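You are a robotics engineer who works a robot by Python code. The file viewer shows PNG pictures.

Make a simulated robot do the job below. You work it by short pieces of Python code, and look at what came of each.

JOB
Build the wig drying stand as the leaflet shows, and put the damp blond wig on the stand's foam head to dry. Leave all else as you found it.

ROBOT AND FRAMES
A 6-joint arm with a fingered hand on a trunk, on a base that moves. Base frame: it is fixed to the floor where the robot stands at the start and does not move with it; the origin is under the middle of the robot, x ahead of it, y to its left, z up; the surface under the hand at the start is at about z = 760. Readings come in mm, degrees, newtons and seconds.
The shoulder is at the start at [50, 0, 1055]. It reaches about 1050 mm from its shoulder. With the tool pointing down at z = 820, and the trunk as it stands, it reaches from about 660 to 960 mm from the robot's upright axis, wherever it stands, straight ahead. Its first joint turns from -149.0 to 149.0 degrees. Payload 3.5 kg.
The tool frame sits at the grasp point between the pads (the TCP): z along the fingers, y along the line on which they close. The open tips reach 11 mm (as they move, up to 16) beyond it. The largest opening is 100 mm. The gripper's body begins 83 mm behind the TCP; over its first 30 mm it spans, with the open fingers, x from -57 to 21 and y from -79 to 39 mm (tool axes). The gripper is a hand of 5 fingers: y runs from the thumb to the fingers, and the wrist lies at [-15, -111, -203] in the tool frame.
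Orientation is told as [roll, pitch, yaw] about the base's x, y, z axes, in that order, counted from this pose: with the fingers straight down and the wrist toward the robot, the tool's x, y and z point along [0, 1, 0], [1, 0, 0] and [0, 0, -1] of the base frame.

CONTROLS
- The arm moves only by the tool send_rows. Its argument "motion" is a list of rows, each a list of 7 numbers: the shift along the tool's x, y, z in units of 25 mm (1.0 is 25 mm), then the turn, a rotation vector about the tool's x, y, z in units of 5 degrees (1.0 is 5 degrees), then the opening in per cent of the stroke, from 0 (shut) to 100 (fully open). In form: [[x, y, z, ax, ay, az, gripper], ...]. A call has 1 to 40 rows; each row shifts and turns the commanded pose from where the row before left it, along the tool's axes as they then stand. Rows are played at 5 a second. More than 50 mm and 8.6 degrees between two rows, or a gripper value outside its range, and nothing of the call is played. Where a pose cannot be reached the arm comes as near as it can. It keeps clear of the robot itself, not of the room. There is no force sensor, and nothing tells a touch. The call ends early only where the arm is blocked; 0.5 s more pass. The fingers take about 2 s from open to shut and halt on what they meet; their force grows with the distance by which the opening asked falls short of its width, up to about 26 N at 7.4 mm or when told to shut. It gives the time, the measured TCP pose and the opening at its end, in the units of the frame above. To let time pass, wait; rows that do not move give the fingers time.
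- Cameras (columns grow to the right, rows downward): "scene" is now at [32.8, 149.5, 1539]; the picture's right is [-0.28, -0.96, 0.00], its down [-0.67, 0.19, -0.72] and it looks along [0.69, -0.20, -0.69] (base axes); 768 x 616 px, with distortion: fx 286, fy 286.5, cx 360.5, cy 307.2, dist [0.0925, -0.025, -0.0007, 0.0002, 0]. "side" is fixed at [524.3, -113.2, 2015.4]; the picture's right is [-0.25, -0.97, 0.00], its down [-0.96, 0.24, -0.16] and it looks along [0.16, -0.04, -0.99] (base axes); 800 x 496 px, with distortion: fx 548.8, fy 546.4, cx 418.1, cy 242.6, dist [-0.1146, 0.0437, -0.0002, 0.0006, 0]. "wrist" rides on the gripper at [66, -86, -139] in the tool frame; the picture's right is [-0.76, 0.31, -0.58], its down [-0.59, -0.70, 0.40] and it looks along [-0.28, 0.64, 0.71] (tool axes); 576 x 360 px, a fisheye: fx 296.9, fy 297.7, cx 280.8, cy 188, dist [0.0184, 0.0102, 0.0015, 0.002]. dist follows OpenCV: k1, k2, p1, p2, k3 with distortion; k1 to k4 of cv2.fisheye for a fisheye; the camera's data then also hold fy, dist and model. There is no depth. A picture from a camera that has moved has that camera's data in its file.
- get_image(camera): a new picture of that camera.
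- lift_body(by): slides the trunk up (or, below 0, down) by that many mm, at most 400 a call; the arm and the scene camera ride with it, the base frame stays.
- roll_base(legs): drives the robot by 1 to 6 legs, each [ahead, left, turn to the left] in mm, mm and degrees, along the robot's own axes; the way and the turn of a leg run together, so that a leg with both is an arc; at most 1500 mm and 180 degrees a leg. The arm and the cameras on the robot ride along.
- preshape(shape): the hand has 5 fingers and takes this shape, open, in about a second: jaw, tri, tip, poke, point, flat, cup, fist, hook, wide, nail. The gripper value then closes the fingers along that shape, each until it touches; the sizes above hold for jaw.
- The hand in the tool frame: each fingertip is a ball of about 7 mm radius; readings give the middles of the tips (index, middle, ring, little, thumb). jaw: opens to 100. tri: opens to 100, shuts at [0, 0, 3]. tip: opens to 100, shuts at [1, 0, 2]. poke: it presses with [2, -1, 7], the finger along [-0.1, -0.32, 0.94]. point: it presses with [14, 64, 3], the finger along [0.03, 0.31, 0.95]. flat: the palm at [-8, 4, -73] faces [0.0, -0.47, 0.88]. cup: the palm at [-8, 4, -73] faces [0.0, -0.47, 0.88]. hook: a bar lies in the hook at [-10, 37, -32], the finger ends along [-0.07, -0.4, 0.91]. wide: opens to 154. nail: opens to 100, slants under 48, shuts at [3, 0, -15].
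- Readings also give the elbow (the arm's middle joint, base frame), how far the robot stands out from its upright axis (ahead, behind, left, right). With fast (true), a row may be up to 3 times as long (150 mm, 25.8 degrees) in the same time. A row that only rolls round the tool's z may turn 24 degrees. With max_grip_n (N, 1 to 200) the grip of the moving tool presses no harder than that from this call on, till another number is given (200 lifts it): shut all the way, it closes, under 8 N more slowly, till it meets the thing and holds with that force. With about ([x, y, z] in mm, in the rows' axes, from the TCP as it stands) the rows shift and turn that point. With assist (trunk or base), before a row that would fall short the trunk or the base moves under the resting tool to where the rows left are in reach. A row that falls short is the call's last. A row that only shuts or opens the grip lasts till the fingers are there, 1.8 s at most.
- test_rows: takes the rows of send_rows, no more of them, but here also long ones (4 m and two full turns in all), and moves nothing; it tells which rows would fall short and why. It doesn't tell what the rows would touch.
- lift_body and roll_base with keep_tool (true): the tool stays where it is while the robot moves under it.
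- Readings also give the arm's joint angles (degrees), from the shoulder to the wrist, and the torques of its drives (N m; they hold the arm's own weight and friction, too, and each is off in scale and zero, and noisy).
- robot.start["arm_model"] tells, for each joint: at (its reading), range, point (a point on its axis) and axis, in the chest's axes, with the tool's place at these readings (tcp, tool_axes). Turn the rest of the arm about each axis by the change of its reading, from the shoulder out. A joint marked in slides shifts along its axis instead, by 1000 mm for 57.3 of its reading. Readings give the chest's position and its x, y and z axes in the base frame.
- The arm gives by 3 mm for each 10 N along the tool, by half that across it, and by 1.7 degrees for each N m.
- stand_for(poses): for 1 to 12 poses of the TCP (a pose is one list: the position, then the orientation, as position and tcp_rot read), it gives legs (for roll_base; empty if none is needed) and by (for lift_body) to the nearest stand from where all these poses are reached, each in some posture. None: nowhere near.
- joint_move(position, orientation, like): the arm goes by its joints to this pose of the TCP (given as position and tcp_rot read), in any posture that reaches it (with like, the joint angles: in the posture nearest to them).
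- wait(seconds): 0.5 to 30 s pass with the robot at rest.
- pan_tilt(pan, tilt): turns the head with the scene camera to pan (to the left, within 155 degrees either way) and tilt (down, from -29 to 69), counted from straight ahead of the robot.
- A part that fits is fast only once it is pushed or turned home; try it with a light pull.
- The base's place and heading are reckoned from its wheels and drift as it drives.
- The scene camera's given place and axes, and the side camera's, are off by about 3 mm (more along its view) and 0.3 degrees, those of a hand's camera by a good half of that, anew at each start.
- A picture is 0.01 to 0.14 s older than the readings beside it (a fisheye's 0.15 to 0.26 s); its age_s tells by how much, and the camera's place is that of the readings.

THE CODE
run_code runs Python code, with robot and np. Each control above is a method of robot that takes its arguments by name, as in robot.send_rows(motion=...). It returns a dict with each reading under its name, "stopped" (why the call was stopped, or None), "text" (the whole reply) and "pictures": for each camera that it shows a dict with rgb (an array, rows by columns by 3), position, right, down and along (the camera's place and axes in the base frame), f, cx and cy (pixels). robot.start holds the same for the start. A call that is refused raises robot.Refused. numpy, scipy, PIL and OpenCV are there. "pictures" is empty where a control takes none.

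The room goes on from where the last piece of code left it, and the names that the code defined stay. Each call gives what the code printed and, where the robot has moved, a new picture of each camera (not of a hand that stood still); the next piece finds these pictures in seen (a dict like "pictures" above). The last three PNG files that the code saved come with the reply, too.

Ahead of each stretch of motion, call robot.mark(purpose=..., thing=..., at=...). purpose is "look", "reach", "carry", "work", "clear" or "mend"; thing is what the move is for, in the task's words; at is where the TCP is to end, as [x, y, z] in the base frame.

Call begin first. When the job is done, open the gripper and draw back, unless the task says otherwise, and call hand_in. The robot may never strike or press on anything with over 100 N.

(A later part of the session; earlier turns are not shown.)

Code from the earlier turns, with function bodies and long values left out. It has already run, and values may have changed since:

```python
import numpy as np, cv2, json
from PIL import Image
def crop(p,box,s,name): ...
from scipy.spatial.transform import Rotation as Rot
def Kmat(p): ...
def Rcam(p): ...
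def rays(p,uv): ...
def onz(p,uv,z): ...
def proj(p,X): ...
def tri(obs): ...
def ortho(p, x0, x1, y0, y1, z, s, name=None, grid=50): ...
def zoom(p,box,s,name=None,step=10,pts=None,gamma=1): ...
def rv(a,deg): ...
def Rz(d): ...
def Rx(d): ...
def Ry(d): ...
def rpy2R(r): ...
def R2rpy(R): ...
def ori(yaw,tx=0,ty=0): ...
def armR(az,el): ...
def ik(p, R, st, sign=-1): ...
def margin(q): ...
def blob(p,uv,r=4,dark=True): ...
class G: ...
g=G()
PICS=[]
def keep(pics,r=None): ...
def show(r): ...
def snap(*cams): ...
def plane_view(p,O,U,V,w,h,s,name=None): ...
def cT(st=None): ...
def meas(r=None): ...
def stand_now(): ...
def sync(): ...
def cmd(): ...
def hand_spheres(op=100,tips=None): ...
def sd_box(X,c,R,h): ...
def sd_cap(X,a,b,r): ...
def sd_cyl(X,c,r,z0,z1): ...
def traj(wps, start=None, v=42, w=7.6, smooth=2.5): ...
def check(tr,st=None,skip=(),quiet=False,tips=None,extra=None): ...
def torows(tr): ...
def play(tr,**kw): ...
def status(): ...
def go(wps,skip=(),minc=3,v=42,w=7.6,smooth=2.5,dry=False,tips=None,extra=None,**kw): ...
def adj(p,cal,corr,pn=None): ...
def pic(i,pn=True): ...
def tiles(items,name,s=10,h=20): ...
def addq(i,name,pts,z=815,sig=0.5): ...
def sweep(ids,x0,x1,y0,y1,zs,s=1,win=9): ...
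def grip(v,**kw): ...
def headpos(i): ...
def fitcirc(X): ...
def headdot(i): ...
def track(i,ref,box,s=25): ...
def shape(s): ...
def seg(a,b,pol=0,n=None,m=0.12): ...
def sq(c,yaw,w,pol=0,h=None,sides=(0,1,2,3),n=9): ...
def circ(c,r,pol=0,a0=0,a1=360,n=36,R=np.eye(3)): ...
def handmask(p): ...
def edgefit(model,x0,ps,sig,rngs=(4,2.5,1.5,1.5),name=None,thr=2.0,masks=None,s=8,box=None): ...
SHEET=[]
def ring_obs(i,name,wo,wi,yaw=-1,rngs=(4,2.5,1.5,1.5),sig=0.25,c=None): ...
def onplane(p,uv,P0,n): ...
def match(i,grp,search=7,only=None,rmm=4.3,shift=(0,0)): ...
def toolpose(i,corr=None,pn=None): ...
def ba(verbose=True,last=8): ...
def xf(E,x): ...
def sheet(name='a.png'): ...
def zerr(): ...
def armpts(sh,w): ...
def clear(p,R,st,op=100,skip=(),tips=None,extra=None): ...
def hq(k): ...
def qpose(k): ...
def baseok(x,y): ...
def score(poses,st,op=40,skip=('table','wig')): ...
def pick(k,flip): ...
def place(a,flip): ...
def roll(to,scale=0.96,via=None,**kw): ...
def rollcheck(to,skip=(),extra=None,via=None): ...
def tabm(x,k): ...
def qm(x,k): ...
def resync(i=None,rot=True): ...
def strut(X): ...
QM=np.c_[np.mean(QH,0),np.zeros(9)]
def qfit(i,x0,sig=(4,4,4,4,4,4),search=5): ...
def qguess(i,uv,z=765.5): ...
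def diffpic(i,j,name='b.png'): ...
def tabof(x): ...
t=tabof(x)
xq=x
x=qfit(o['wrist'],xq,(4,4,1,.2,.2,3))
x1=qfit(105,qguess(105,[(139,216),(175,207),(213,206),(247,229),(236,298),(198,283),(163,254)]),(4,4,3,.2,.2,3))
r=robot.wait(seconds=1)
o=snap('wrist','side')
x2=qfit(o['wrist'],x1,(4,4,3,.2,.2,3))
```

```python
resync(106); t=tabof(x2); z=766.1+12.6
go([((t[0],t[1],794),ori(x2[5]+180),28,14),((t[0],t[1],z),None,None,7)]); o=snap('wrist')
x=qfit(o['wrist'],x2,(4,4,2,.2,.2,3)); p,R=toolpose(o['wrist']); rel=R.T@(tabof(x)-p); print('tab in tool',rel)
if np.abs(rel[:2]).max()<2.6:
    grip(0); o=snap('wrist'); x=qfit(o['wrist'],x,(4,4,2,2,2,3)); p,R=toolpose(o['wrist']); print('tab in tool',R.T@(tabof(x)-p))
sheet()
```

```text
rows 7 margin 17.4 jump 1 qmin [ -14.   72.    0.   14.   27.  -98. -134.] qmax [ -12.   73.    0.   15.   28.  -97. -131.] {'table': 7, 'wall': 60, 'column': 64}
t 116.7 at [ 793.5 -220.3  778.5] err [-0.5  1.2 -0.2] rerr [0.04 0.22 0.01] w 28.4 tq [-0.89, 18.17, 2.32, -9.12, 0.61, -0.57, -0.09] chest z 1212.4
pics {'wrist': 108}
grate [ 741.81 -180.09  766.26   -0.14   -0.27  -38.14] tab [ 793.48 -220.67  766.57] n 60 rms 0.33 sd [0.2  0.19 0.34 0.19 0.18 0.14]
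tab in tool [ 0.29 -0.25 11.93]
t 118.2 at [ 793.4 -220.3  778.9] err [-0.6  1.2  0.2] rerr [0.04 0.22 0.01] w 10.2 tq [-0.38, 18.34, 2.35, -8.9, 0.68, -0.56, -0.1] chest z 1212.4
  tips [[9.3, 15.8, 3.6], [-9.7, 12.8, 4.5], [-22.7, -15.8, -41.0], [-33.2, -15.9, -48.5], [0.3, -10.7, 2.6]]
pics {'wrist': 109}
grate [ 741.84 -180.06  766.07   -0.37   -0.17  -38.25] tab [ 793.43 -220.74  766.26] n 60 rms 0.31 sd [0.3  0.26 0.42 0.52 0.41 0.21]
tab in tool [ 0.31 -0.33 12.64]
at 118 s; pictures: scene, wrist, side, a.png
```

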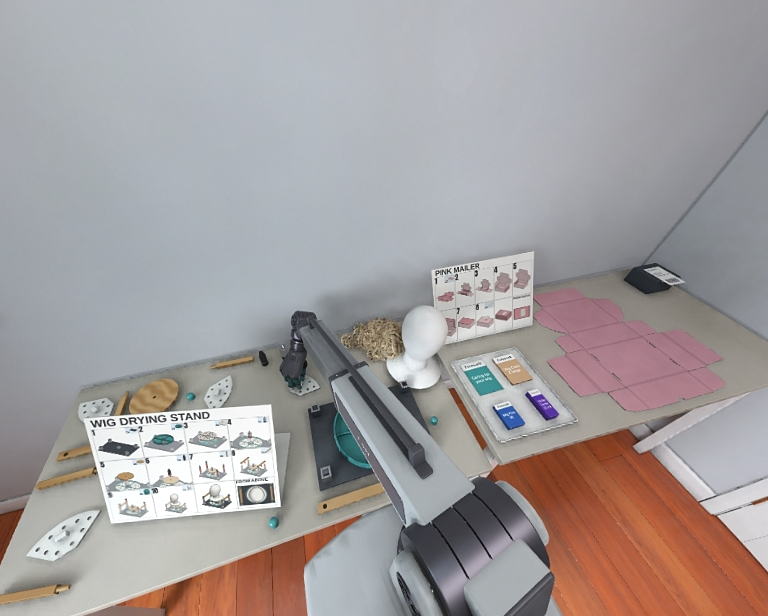

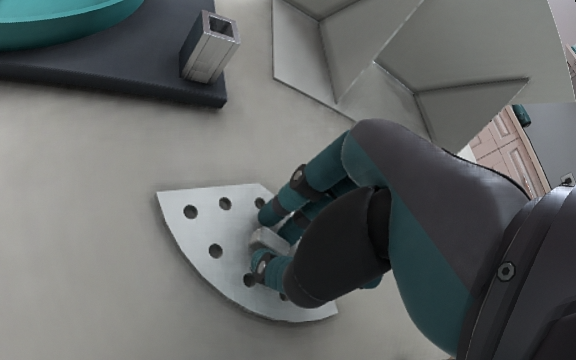

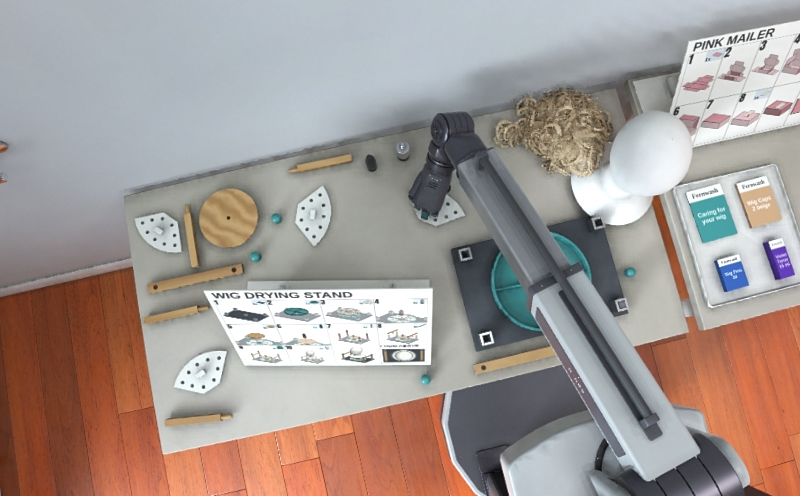

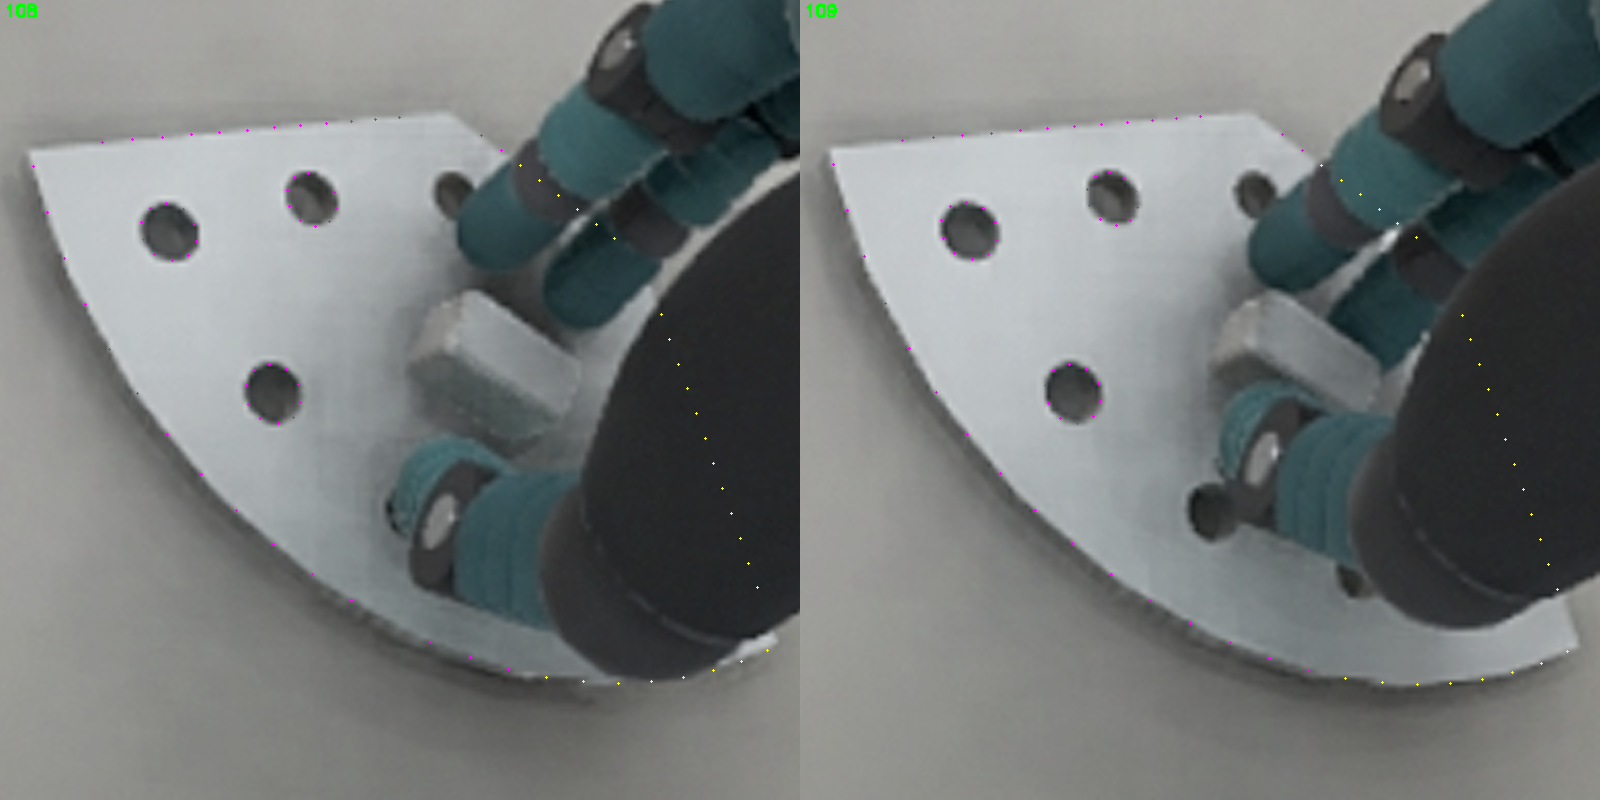

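```python
def inhand(i,x):
    p,R=toolpose(i,pn=g.pn.get(i)); Ro=Rot.from_euler('xyz',x[3:6],degrees=True).as_matrix(); return R.T@(np.array(x[:3])-p),R.T@Ro
def objpose(i,ih):
    p,R=toolpose(i,pn=g.pn.get(i)); return np.r_[p+R@ih[0],Rot.from_matrix(R@ih[1]).as_euler('xyz',degrees=True)]
def tool_for(x,ih):
    Ro=Rot.from_euler('xyz',x[3:6],degrees=True).as_matrix(); R=Ro@ih[1].T; return np.array(x[:3])-R@ih[0],R
ih=inhand(109,x)
robot.mark(purpose='carry',thing='first grate',at=[611,-455,796])
p,R=cmd(); pt,Rt=tool_for([565.3,-408,783,0,0,-46],ih); print(pt)
go([(p+[0,0,20],None,None,10),(p+[-15,-15,70],None,None,25),(pt+[10,10,58],Rt,None,36),(pt+[0,0,25],None,None,14)]); o=snap('wrist','side'); print(g.last['fingertips'])
x=qfit(o['wrist'],objpose(o['wrist'],ih),(3,3,3,4,4,4)); sheet(); ih=inhand(o['wrist'],x); print(ih)
```

```text
[ 610.94 -454.91  795.64]
rows 17 margin 11.4 jump 3 qmin [ -12.   69.    0.    3.   20. -104. -149.] qmax [  12.   76.    0.   14.   28.  -97. -132.] {'table': 9, 'wall': 62, 'head': 40, 'column': 66}
t 122.7 at [ 611.7 -454.1  820.4] err [ 0.8  0.8 -0.2] rerr [0.33 0.14 0.05] w 8.2 tq [-0.7, 13.8, 2.37, -10.19, 0.54, -0.8, -0.08] chest z 1212.1
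pics {'wrist': 110, 'side': 111}
[[7.8, 12.7, 2.6], [-7.3, 11.0, 4.2], [-23.2, -19.1, -55.6], [-31.8, -16.3, -62.4], [-0.1, -9.3, 1.3]]
grate [ 568.66 -403.35  808.52    0.48   -1.11  -49.59] tab [ 611.24 -453.36  809.79] n 59 rms 0.21 sd [0.3  0.28 0.41 0.46 0.38 0.21]
(array([-4.65, 66.24, 12.72]), array([[ 0.07, -1.  ,  0.  ],
       [-1.  , -0.07,  0.03],
       [-0.03, -0.  , -1.  ]]))
at 123 s; pictures: scene, wrist, side, a.png
```

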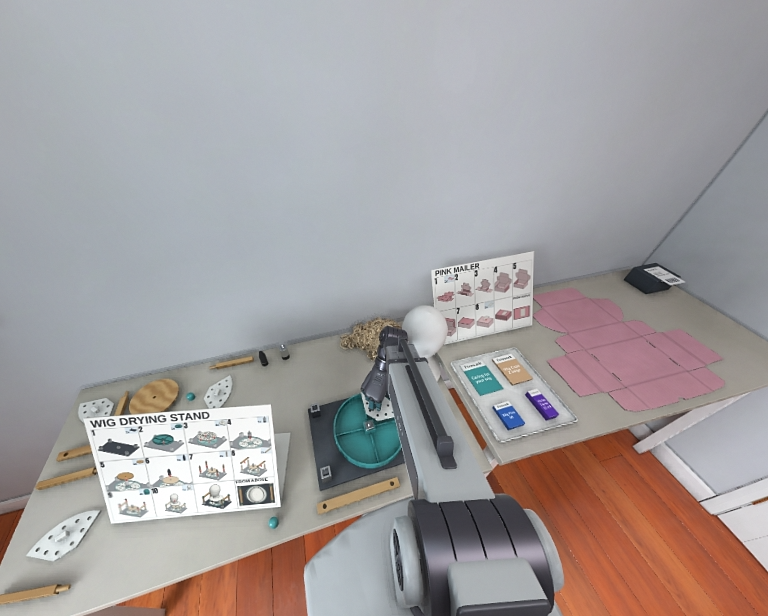

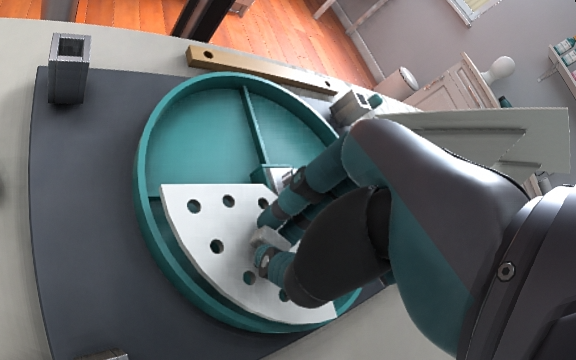

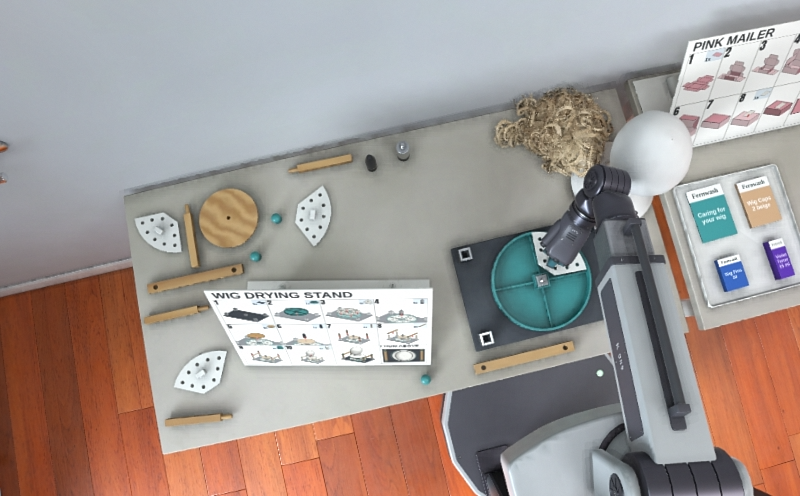

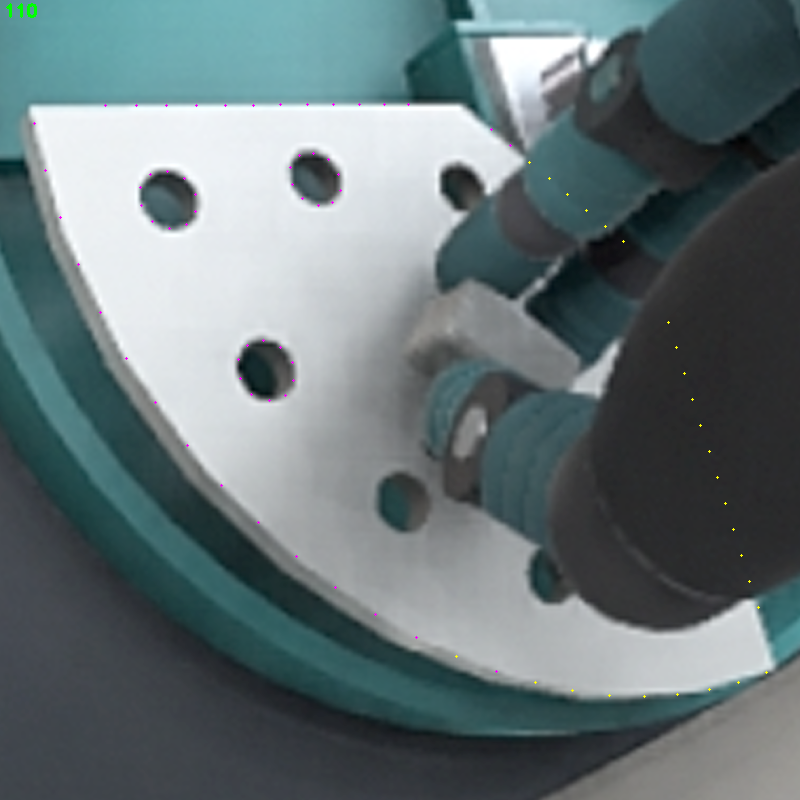

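```python
def ribs(w,z,ks=range(4),pol=1):
    E=[]
    for k in ks:
        R=Rz(90*k+1e-9); E+=[seg(R@[22,-w,z],R@[104,-w,z],pol,10,0.03),seg(R@[104,w,z],R@[22,w,z],pol,10,0.03)]
    return np.vstack(E)
def m(x,k): return xf(np.vstack([circ((0,0,-0.4),107.7,-1,n=60),ribs(x[3],x[4])]),[x[0],x[1],782.2,0,0,x[2]])
print(edgefit(m,[844.5,-324.3,-1.3,1.7,-13],[pic(i) for i in (77,80,83,84)],[2,2,2,.5,3],rngs=(2.5,1.5,1.5),thr=1.2),g.fit); SHEET.clear()
def polymask(p,X,d=3):
    m=np.zeros(p['rgb'].shape[:2],np.uint8); cv2.fillConvexPoly(m,cv2.convexHull(np.round(proj(p,X)).astype(np.int32)),1); return cv2.dilate(m,np.ones((2*d+1,2*d+1),np.uint8))
QO=np.vstack([circ((0,0,z),106,0,-43.5,43.5,12) for z in (0,-5)]+[np.array([[25.6,s*21.5,z,0,0,0,0] for s in (1,-1) for z in (0,-5)])])
def trayfit(i,x0,held=None,sig=(3,3,1.5,.15,.15,2),ks=range(4),masks=(),rngs=(4,2.5,1.5,1.5)):
    p=pic(i); mk=handmask(p)
    for h in ([held] if held is not None else [])+list(masks): mk|=polymask(p,xf(QO,h)[:,:3],2)
    E=np.vstack([circ((0,0,-0.4),107.7,-1,n=120),ribs(g.rib[0],g.rib[1],ks)])
    x=edgefit(lambda x,k:xf(E,x),x0,[p],sig,rngs=rngs,masks=[mk],box=800,thr=1.5); print('tray',x,'n',g.fit['n'],'rms %.2f'%g.fit['rms'],'sd',g.fit['sd']); return x
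g.rib=(1.7,-13)
xt95=trayfit(95,[565.3,-408,797,0,0,-1]); xt=trayfit(110,xt95,held=x); sheet()
```

```text
[ 845.09 -324.26   -1.28    1.91  -11.81] {'sd': array([0.05, 0.03, 0.03, 0.03, 0.12]), 'n': 345, 'rms': 0.3510194226432162}
tray [ 565.68 -407.76  797.72    0.01    0.15   -2.89] n 145 rms 0.35 sd [0.08 0.07 0.17 0.11 0.12 0.05]
tray [ 565.82 -407.4   798.55   -0.18   -0.15   -4.08] n 95 rms 0.32 sd [0.19 0.13 0.39 0.1  0.16 0.15]
at 123 s; pictures: a.png
```

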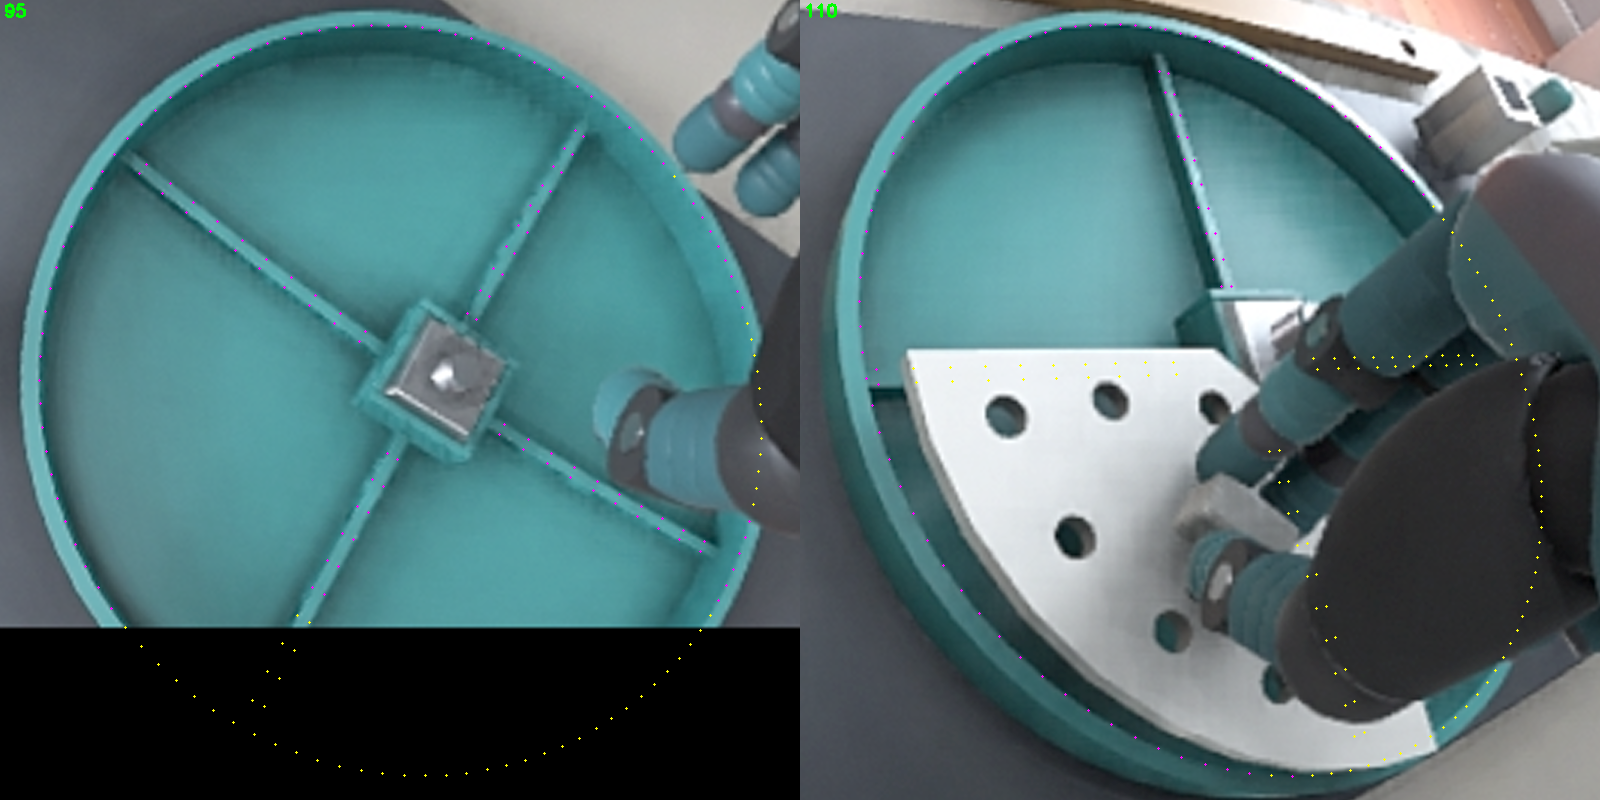

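```python
g.rib=(1.9,-11.8); SHEET.clear()
xt95=trayfit(95,xt95); xt=trayfit(110,xt95,held=x,sig=(3,3,1,.15,.15,.5)); SHEET.clear()
def qgoal(xt,k,dz=0,out=0.5):
    a=xt[5]+k; return np.r_[np.array(xt[:3])+Rz(a)@[out,0,0]+[0,0,-13.3+dz],0,0,a]
def qerr(x,xt,k):
    gl=qgoal(xt,k); R=Rz(gl[5]); C=np.array([[*(Rz(s*43.4)@[106,0,0]),0,0,0,0] for s in (1,-1)]+[[25.6,0,0,0,0,0,0],[106,0,0,0,0,0,0]])
    e=(xf(C,x)[:,:3]-xf(C,gl)[:,:3])@R; print('corner errors (radial, side, up):',e.round(1).tolist()); return e
resync(110); pt,Rt=tool_for(qgoal(xt,-45,9.5),ih); p,R=cmd()
go([(pt+[0,0,12],Rt,None,6),(pt,None,None,5)],w=2.5); o=snap('wrist'); i=o['wrist']
x=qfit(i,objpose(i,ih),(2,2,1,1,1,1)); xt=trayfit(i,xt,held=x,sig=(3,3,1,.15,.15,.5)); qerr(x,xt,-45); sheet()
```

```text
tray [ 565.52 -407.66  797.37   -0.     -0.04   -2.86] n 145 rms 0.27 sd [0.07 0.06 0.15 0.1  0.12 0.05]
tray [ 565.64 -407.28  798.18   -0.19   -0.06   -3.4 ] n 94 rms 0.20 sd [0.14 0.1  0.26 0.09 0.11 0.09]
rows 6 margin 12.8 jump 0 qmin [  12.   68.    0.    3.   20. -102. -150.] qmax [  12.   69.    0.    4.   20. -102. -149.] {'table': 33, 'head': 28}
t 124.2 at [ 609.5 -459.   805.7] err [-0.8 -1.4  0.7] rerr [-0.16 -0.46 -0.18] w 6.4 tq [-0.82, 12.31, 2.32, -9.66, 0.43, -0.51, -0.03] chest z 1212.1
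pics {'wrist': 112}
grate [ 566.79 -405.52  789.61    5.04   -2.17  -48.1 ] tab [ 610.63 -454.39  792.1 ] n 59 rms 0.36 sd [0.38 0.34 0.58 0.57 0.45 0.26]
tray [ 565.42 -407.87  798.35   -0.1    -0.11   -3.5 ] n 89 rms 0.21 sd [0.2  0.15 0.26 0.09 0.11 0.08]
corner errors (radial, side, up): [[-2.2, 2.8, 13.9], [-0.7, 3.4, 1.1], [-1.4, 2.8, 5.5], [-1.4, 3.3, 8.6]]
at 124 s; pictures: scene, wrist, side, a.png
```

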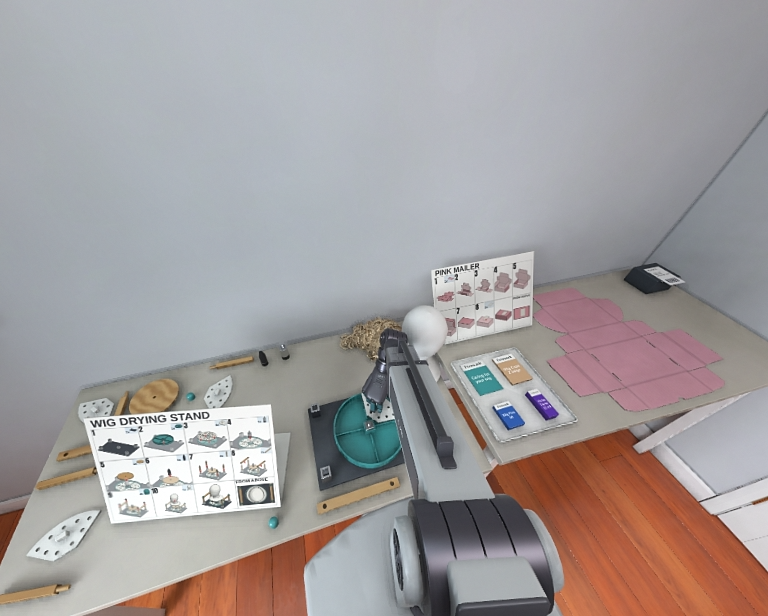

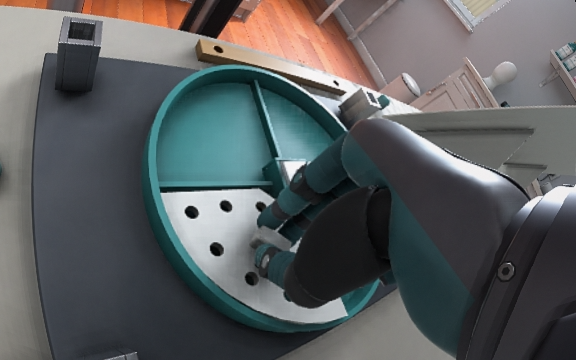

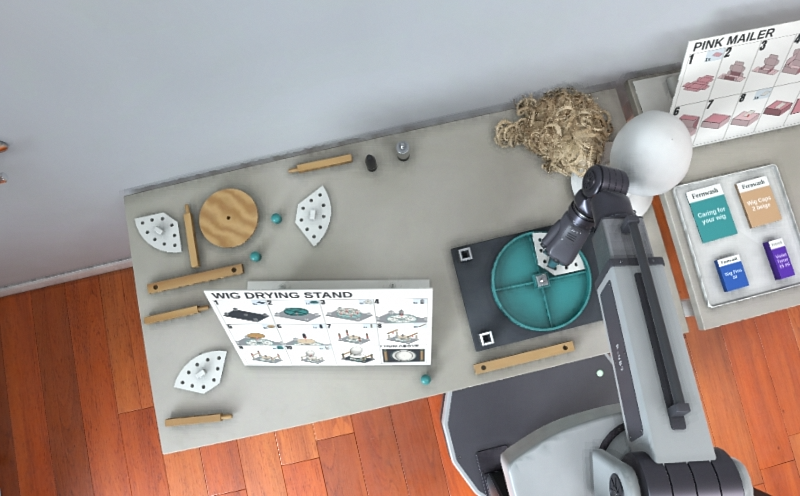

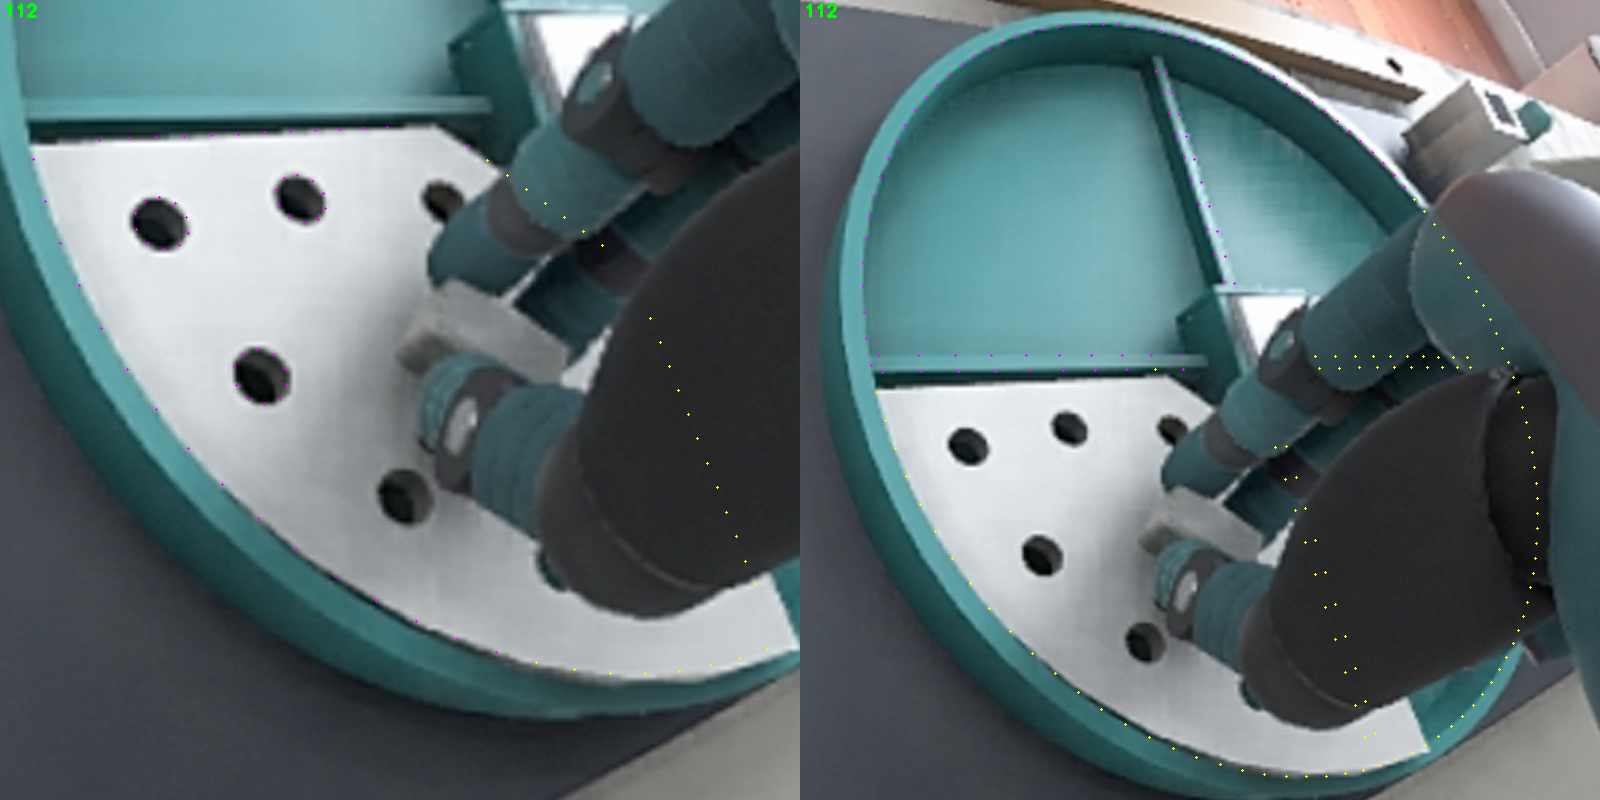

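```python
o=snap('wrist','side','scene'); i=o['wrist']; print(g.last['fingertips'])
def qfit2(i,x0,sig=(3,3,3,4,4,2),arc=False,rngs=(3,2,1.5),holes=None,mk=None):
    p=pic(i); E=[seg(Rz(45)@[104,-2.9,0],Rz(45)@[36,-2.9,0],1,24,.02),seg(Rz(-45)@[36,2.9,0],Rz(-45)@[104,2.9,0],1,24,.02),seg((25.6,20,0),(25.6,-20,0),1,8)]+[circ(h,4.2,-1,n=12) for h in QM]
    if arc: E.append(circ((0,0,0),105.9,1,-42,42,24))
    E=np.vstack(E); x=edgefit(lambda x,k:xf(E,x),x0,[p],sig,rngs=rngs,box=800,thr=4,masks=None if mk is None else [mk]); print('grate',x,'n',g.fit['n'],'rms %.2f'%g.fit['rms'],'sd',g.fit['sd']); return x
def handmask(p):
    m=np.zeros(p['rgb'].shape[:2],np.uint8)
    if p['cam']!='wrist': return m
    op=max(0,min(1,(-p['tips'][4][1]-8)/30))
    cv2.fillPoly(m,[np.array([(338,150),(352,118),(400,116),(576,170),(576,360),(430,360),(392,272),(372,278),(345,294+8*op),(320,310+20*op),(295,310+20*op),(281,292+15*op),(281,275),(293,245),(312,215),(345,190)],np.int32)],1)
    R=rpy2R(p['rpy']); q=PICS[p['id']]
    for k,(t,base) in enumerate(zip(p['tips'],[(345,145),(355,170),(365,185),(370,200),(295,int(280+25*op))])):
        if k in (1,2,3) and t[2]<-30: continue
        X=p['tcp']+R@t; u=proj(q,X); r=8.5*q['f']/np.linalg.norm(X-q['position'])
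        cv2.line(m,tuple(np.round(u).astype(int)),base,1,int(2*r+(12 if k==4 else 4)))
    return m
x=qfit2(i,x); qerr(x,xt,-45); sheet()
a=np.hstack([zoom(PICS[i],(270,255,390,345),7,None,10),zoom(PICS[o['side']],(510,215,600,305),7,None,10)]); Image.fromarray(a).save('b.png')
```

```text
pics {'wrist': 113, 'side': 114, 'scene': 115}
[[7.8, 12.7, 2.6], [-7.3, 11.0, 4.2], [-23.2, -19.1, -55.6], [-31.8, -16.3, -62.4], [-0.1, -9.3, 1.3]]
grate [ 567.66 -406.76  791.14    7.09   -3.85  -48.47] n 77 rms 0.29 sd [0.21 0.2  0.32 0.18 0.26 0.15]
corner errors (radial, side, up): [[-0.7, 1.9, 20.2], [0.6, 3.0, 2.3], [0.1, 2.4, 7.8], [-0.1, 2.5, 13.2]]
at 124 s; pictures: a.png, b.png
```

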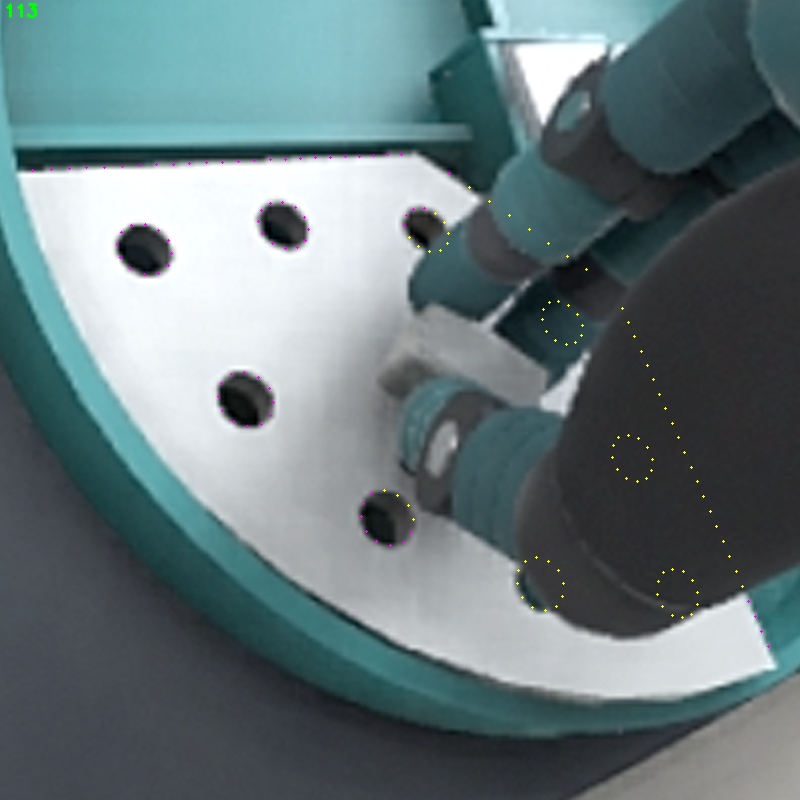

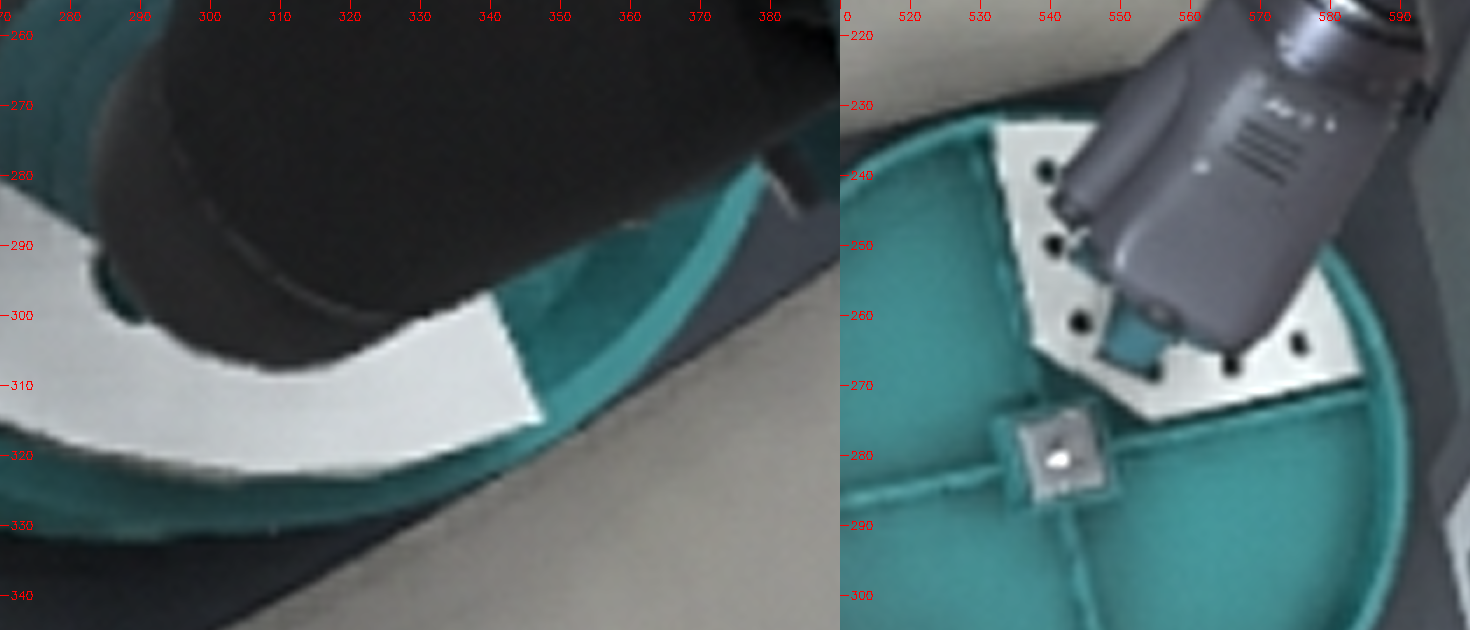

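```python
resync(i); ih=inhand(i,x); p,R=cmd(); gl=qgoal(xt,-45,9.5,out=-0.3); pt,Rt=tool_for(gl,ih); d=Rz(gl[5])@np.array([-1.3,-2.4,1.0]); print(pt-p,R2rpy(Rt))
go([(p+d,None,None,2),(pt,Rt,None,3)],w=3,smooth=1.5); o=snap('wrist'); i=o['wrist']
x=qfit2(i,objpose(i,ih)); xt=trayfit(i,xt,held=x,sig=(3,3,1,.15,.15,.5)); qerr(x,xt,-45); sheet()
```

```text
[-0.98 -0.69 -0.78] [  6.65  -5.68 134.72]
rows 6 margin 8.1 jump 2 qmin [  11.   68.    0.    4.   18. -107. -150.] qmax [  12.   68.    0.    5.   20. -101. -146.] {'table': 33, 'head': 24}
t 125.8 at [ 608.2 -459.6  803.5] err [-0.3  0.1 -1.4] rerr [-0.09  0.12  0.21] w 6.3 tq [-0.59, 13.11, 2.39, -11.04, 0.21, -0.91, 0.02] chest z 1212.1
pics {'wrist': 116}
grate [ 562.42 -409.4   793.32   -0.91    0.88  -46.55] n 79 rms 0.26 sd [0.22 0.19 0.29 0.18 0.24 0.15]
tray [ 564.75 -408.31  797.28   -0.46    0.09   -3.29] n 86 rms 0.29 sd [0.09 0.09 0.14 0.1  0.1  0.13]
corner errors (radial, side, up): [[-3.5, -0.2, 7.0], [1.0, -0.1, 9.3], [-1.3, -1.7, 9.0], [-1.3, 0.8, 7.7]]
at 126 s; pictures: scene, wrist, side, a.png
```

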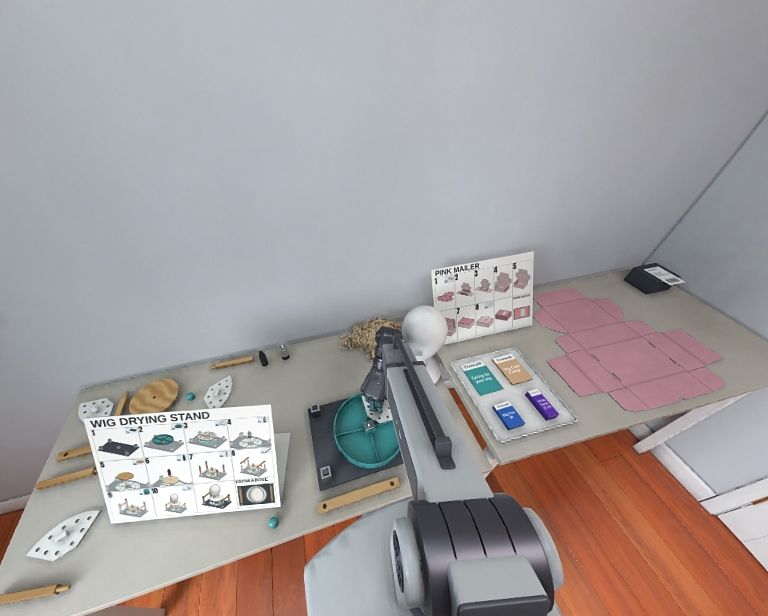

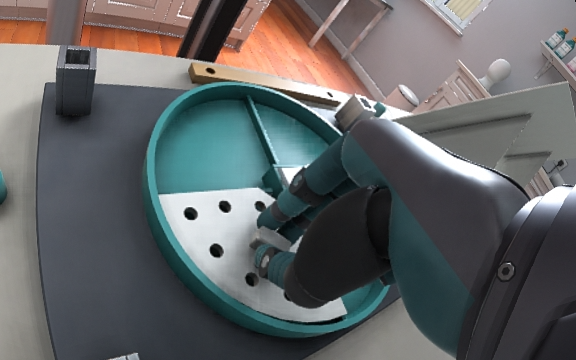

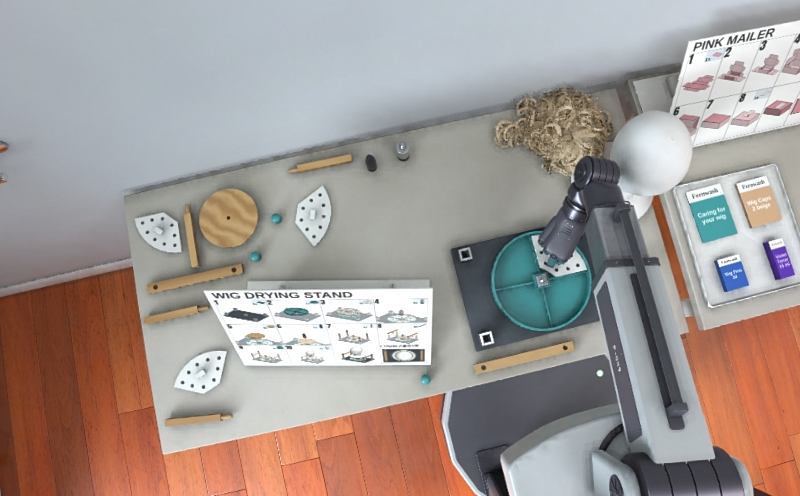

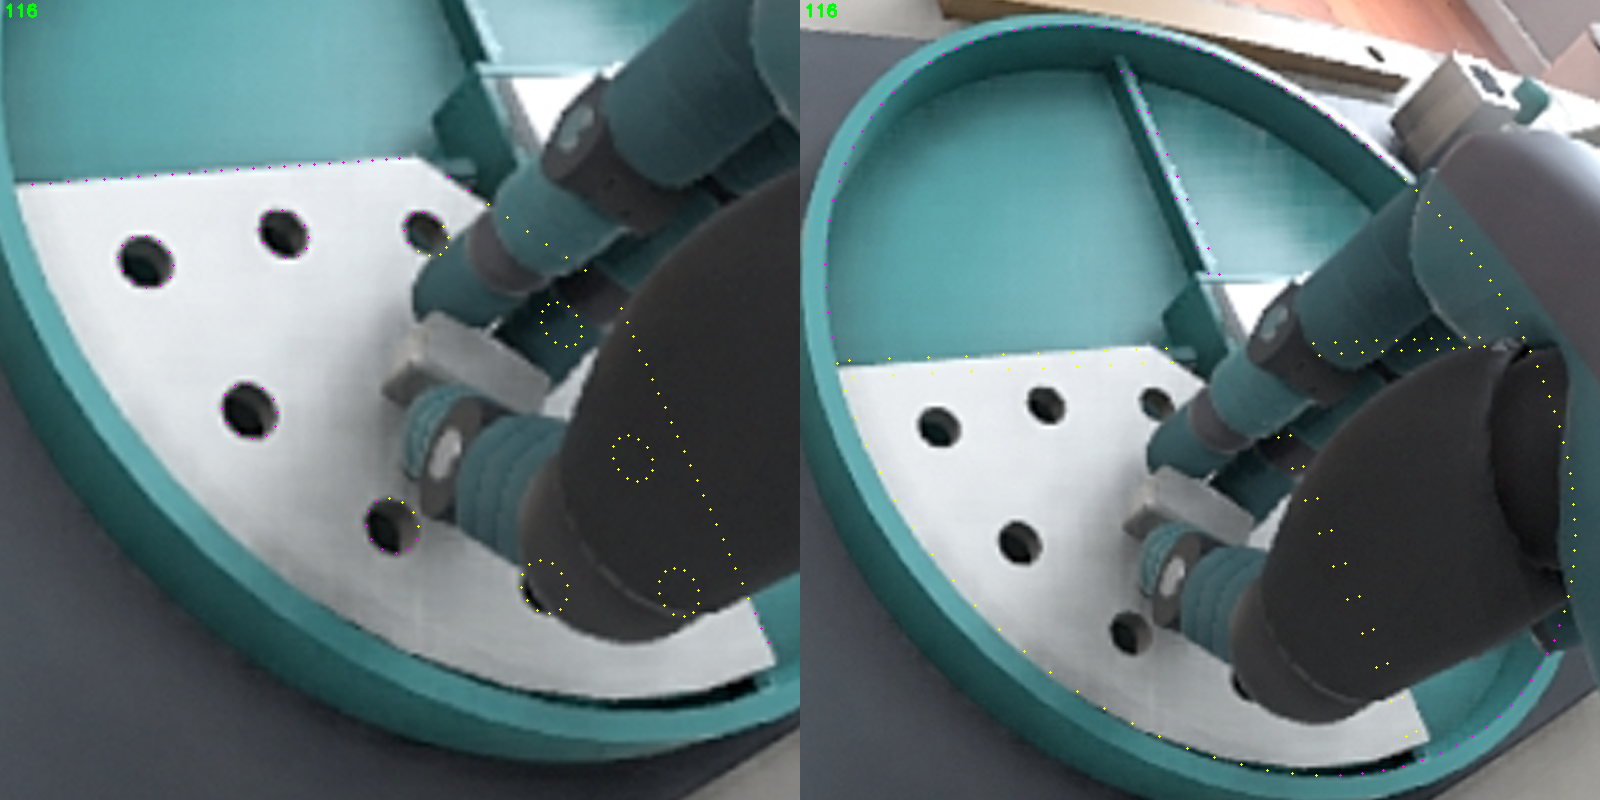

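```python
resync(i); ih=inhand(i,x); pt,Rt=tool_for(qgoal(xt,-45,8.5,out=0.5),ih)
go([(pt,Rt,None,2),(pt-[0,0,8.8],None,None,3)],w=1.5,smooth=1.5); o=snap('wrist'); i=o['wrist']
x=qfit2(i,objpose(i,ih)); xt=trayfit(i,xt,held=x,sig=(3,3,1,.15,.15,.5)); qerr(x,xt,-45); sheet()
```

```text
rows 6 margin 8.4 jump 1 qmin [  11.   67.    0.    5.   18. -107. -145.] qmax [  11.   67.    0.    5.   19. -105. -145.] {'table': 23, 'head': 20}
t 127.4 at [ 609.3 -459.4  796.3] err [0.2 0.8 1.4] rerr [-0.05  0.49 -0.09] w 8.0 tq [-1.01, 13.54, 2.3, -10.01, 0.66, -0.46, -0.12] chest z 1212.2
pics {'wrist': 117}
grate [ 564.54 -407.11  784.49   -0.02    0.24  -48.9 ] n 80 rms 0.22 sd [0.21 0.18 0.29 0.17 0.24 0.15]
tray [ 564.13 -408.01  797.32   -0.25   -0.04   -3.44] n 93 rms 0.25 sd [0.13 0.09 0.13 0.08 0.1  0.11]
corner errors (radial, side, up): [[-0.3, 0.3, 0.1], [-1.5, 0.3, 0.2], [-0.9, 0.7, 0.4], [-0.9, 0.1, 0.0]]
at 127 s; pictures: scene, wrist, side, a.png
```

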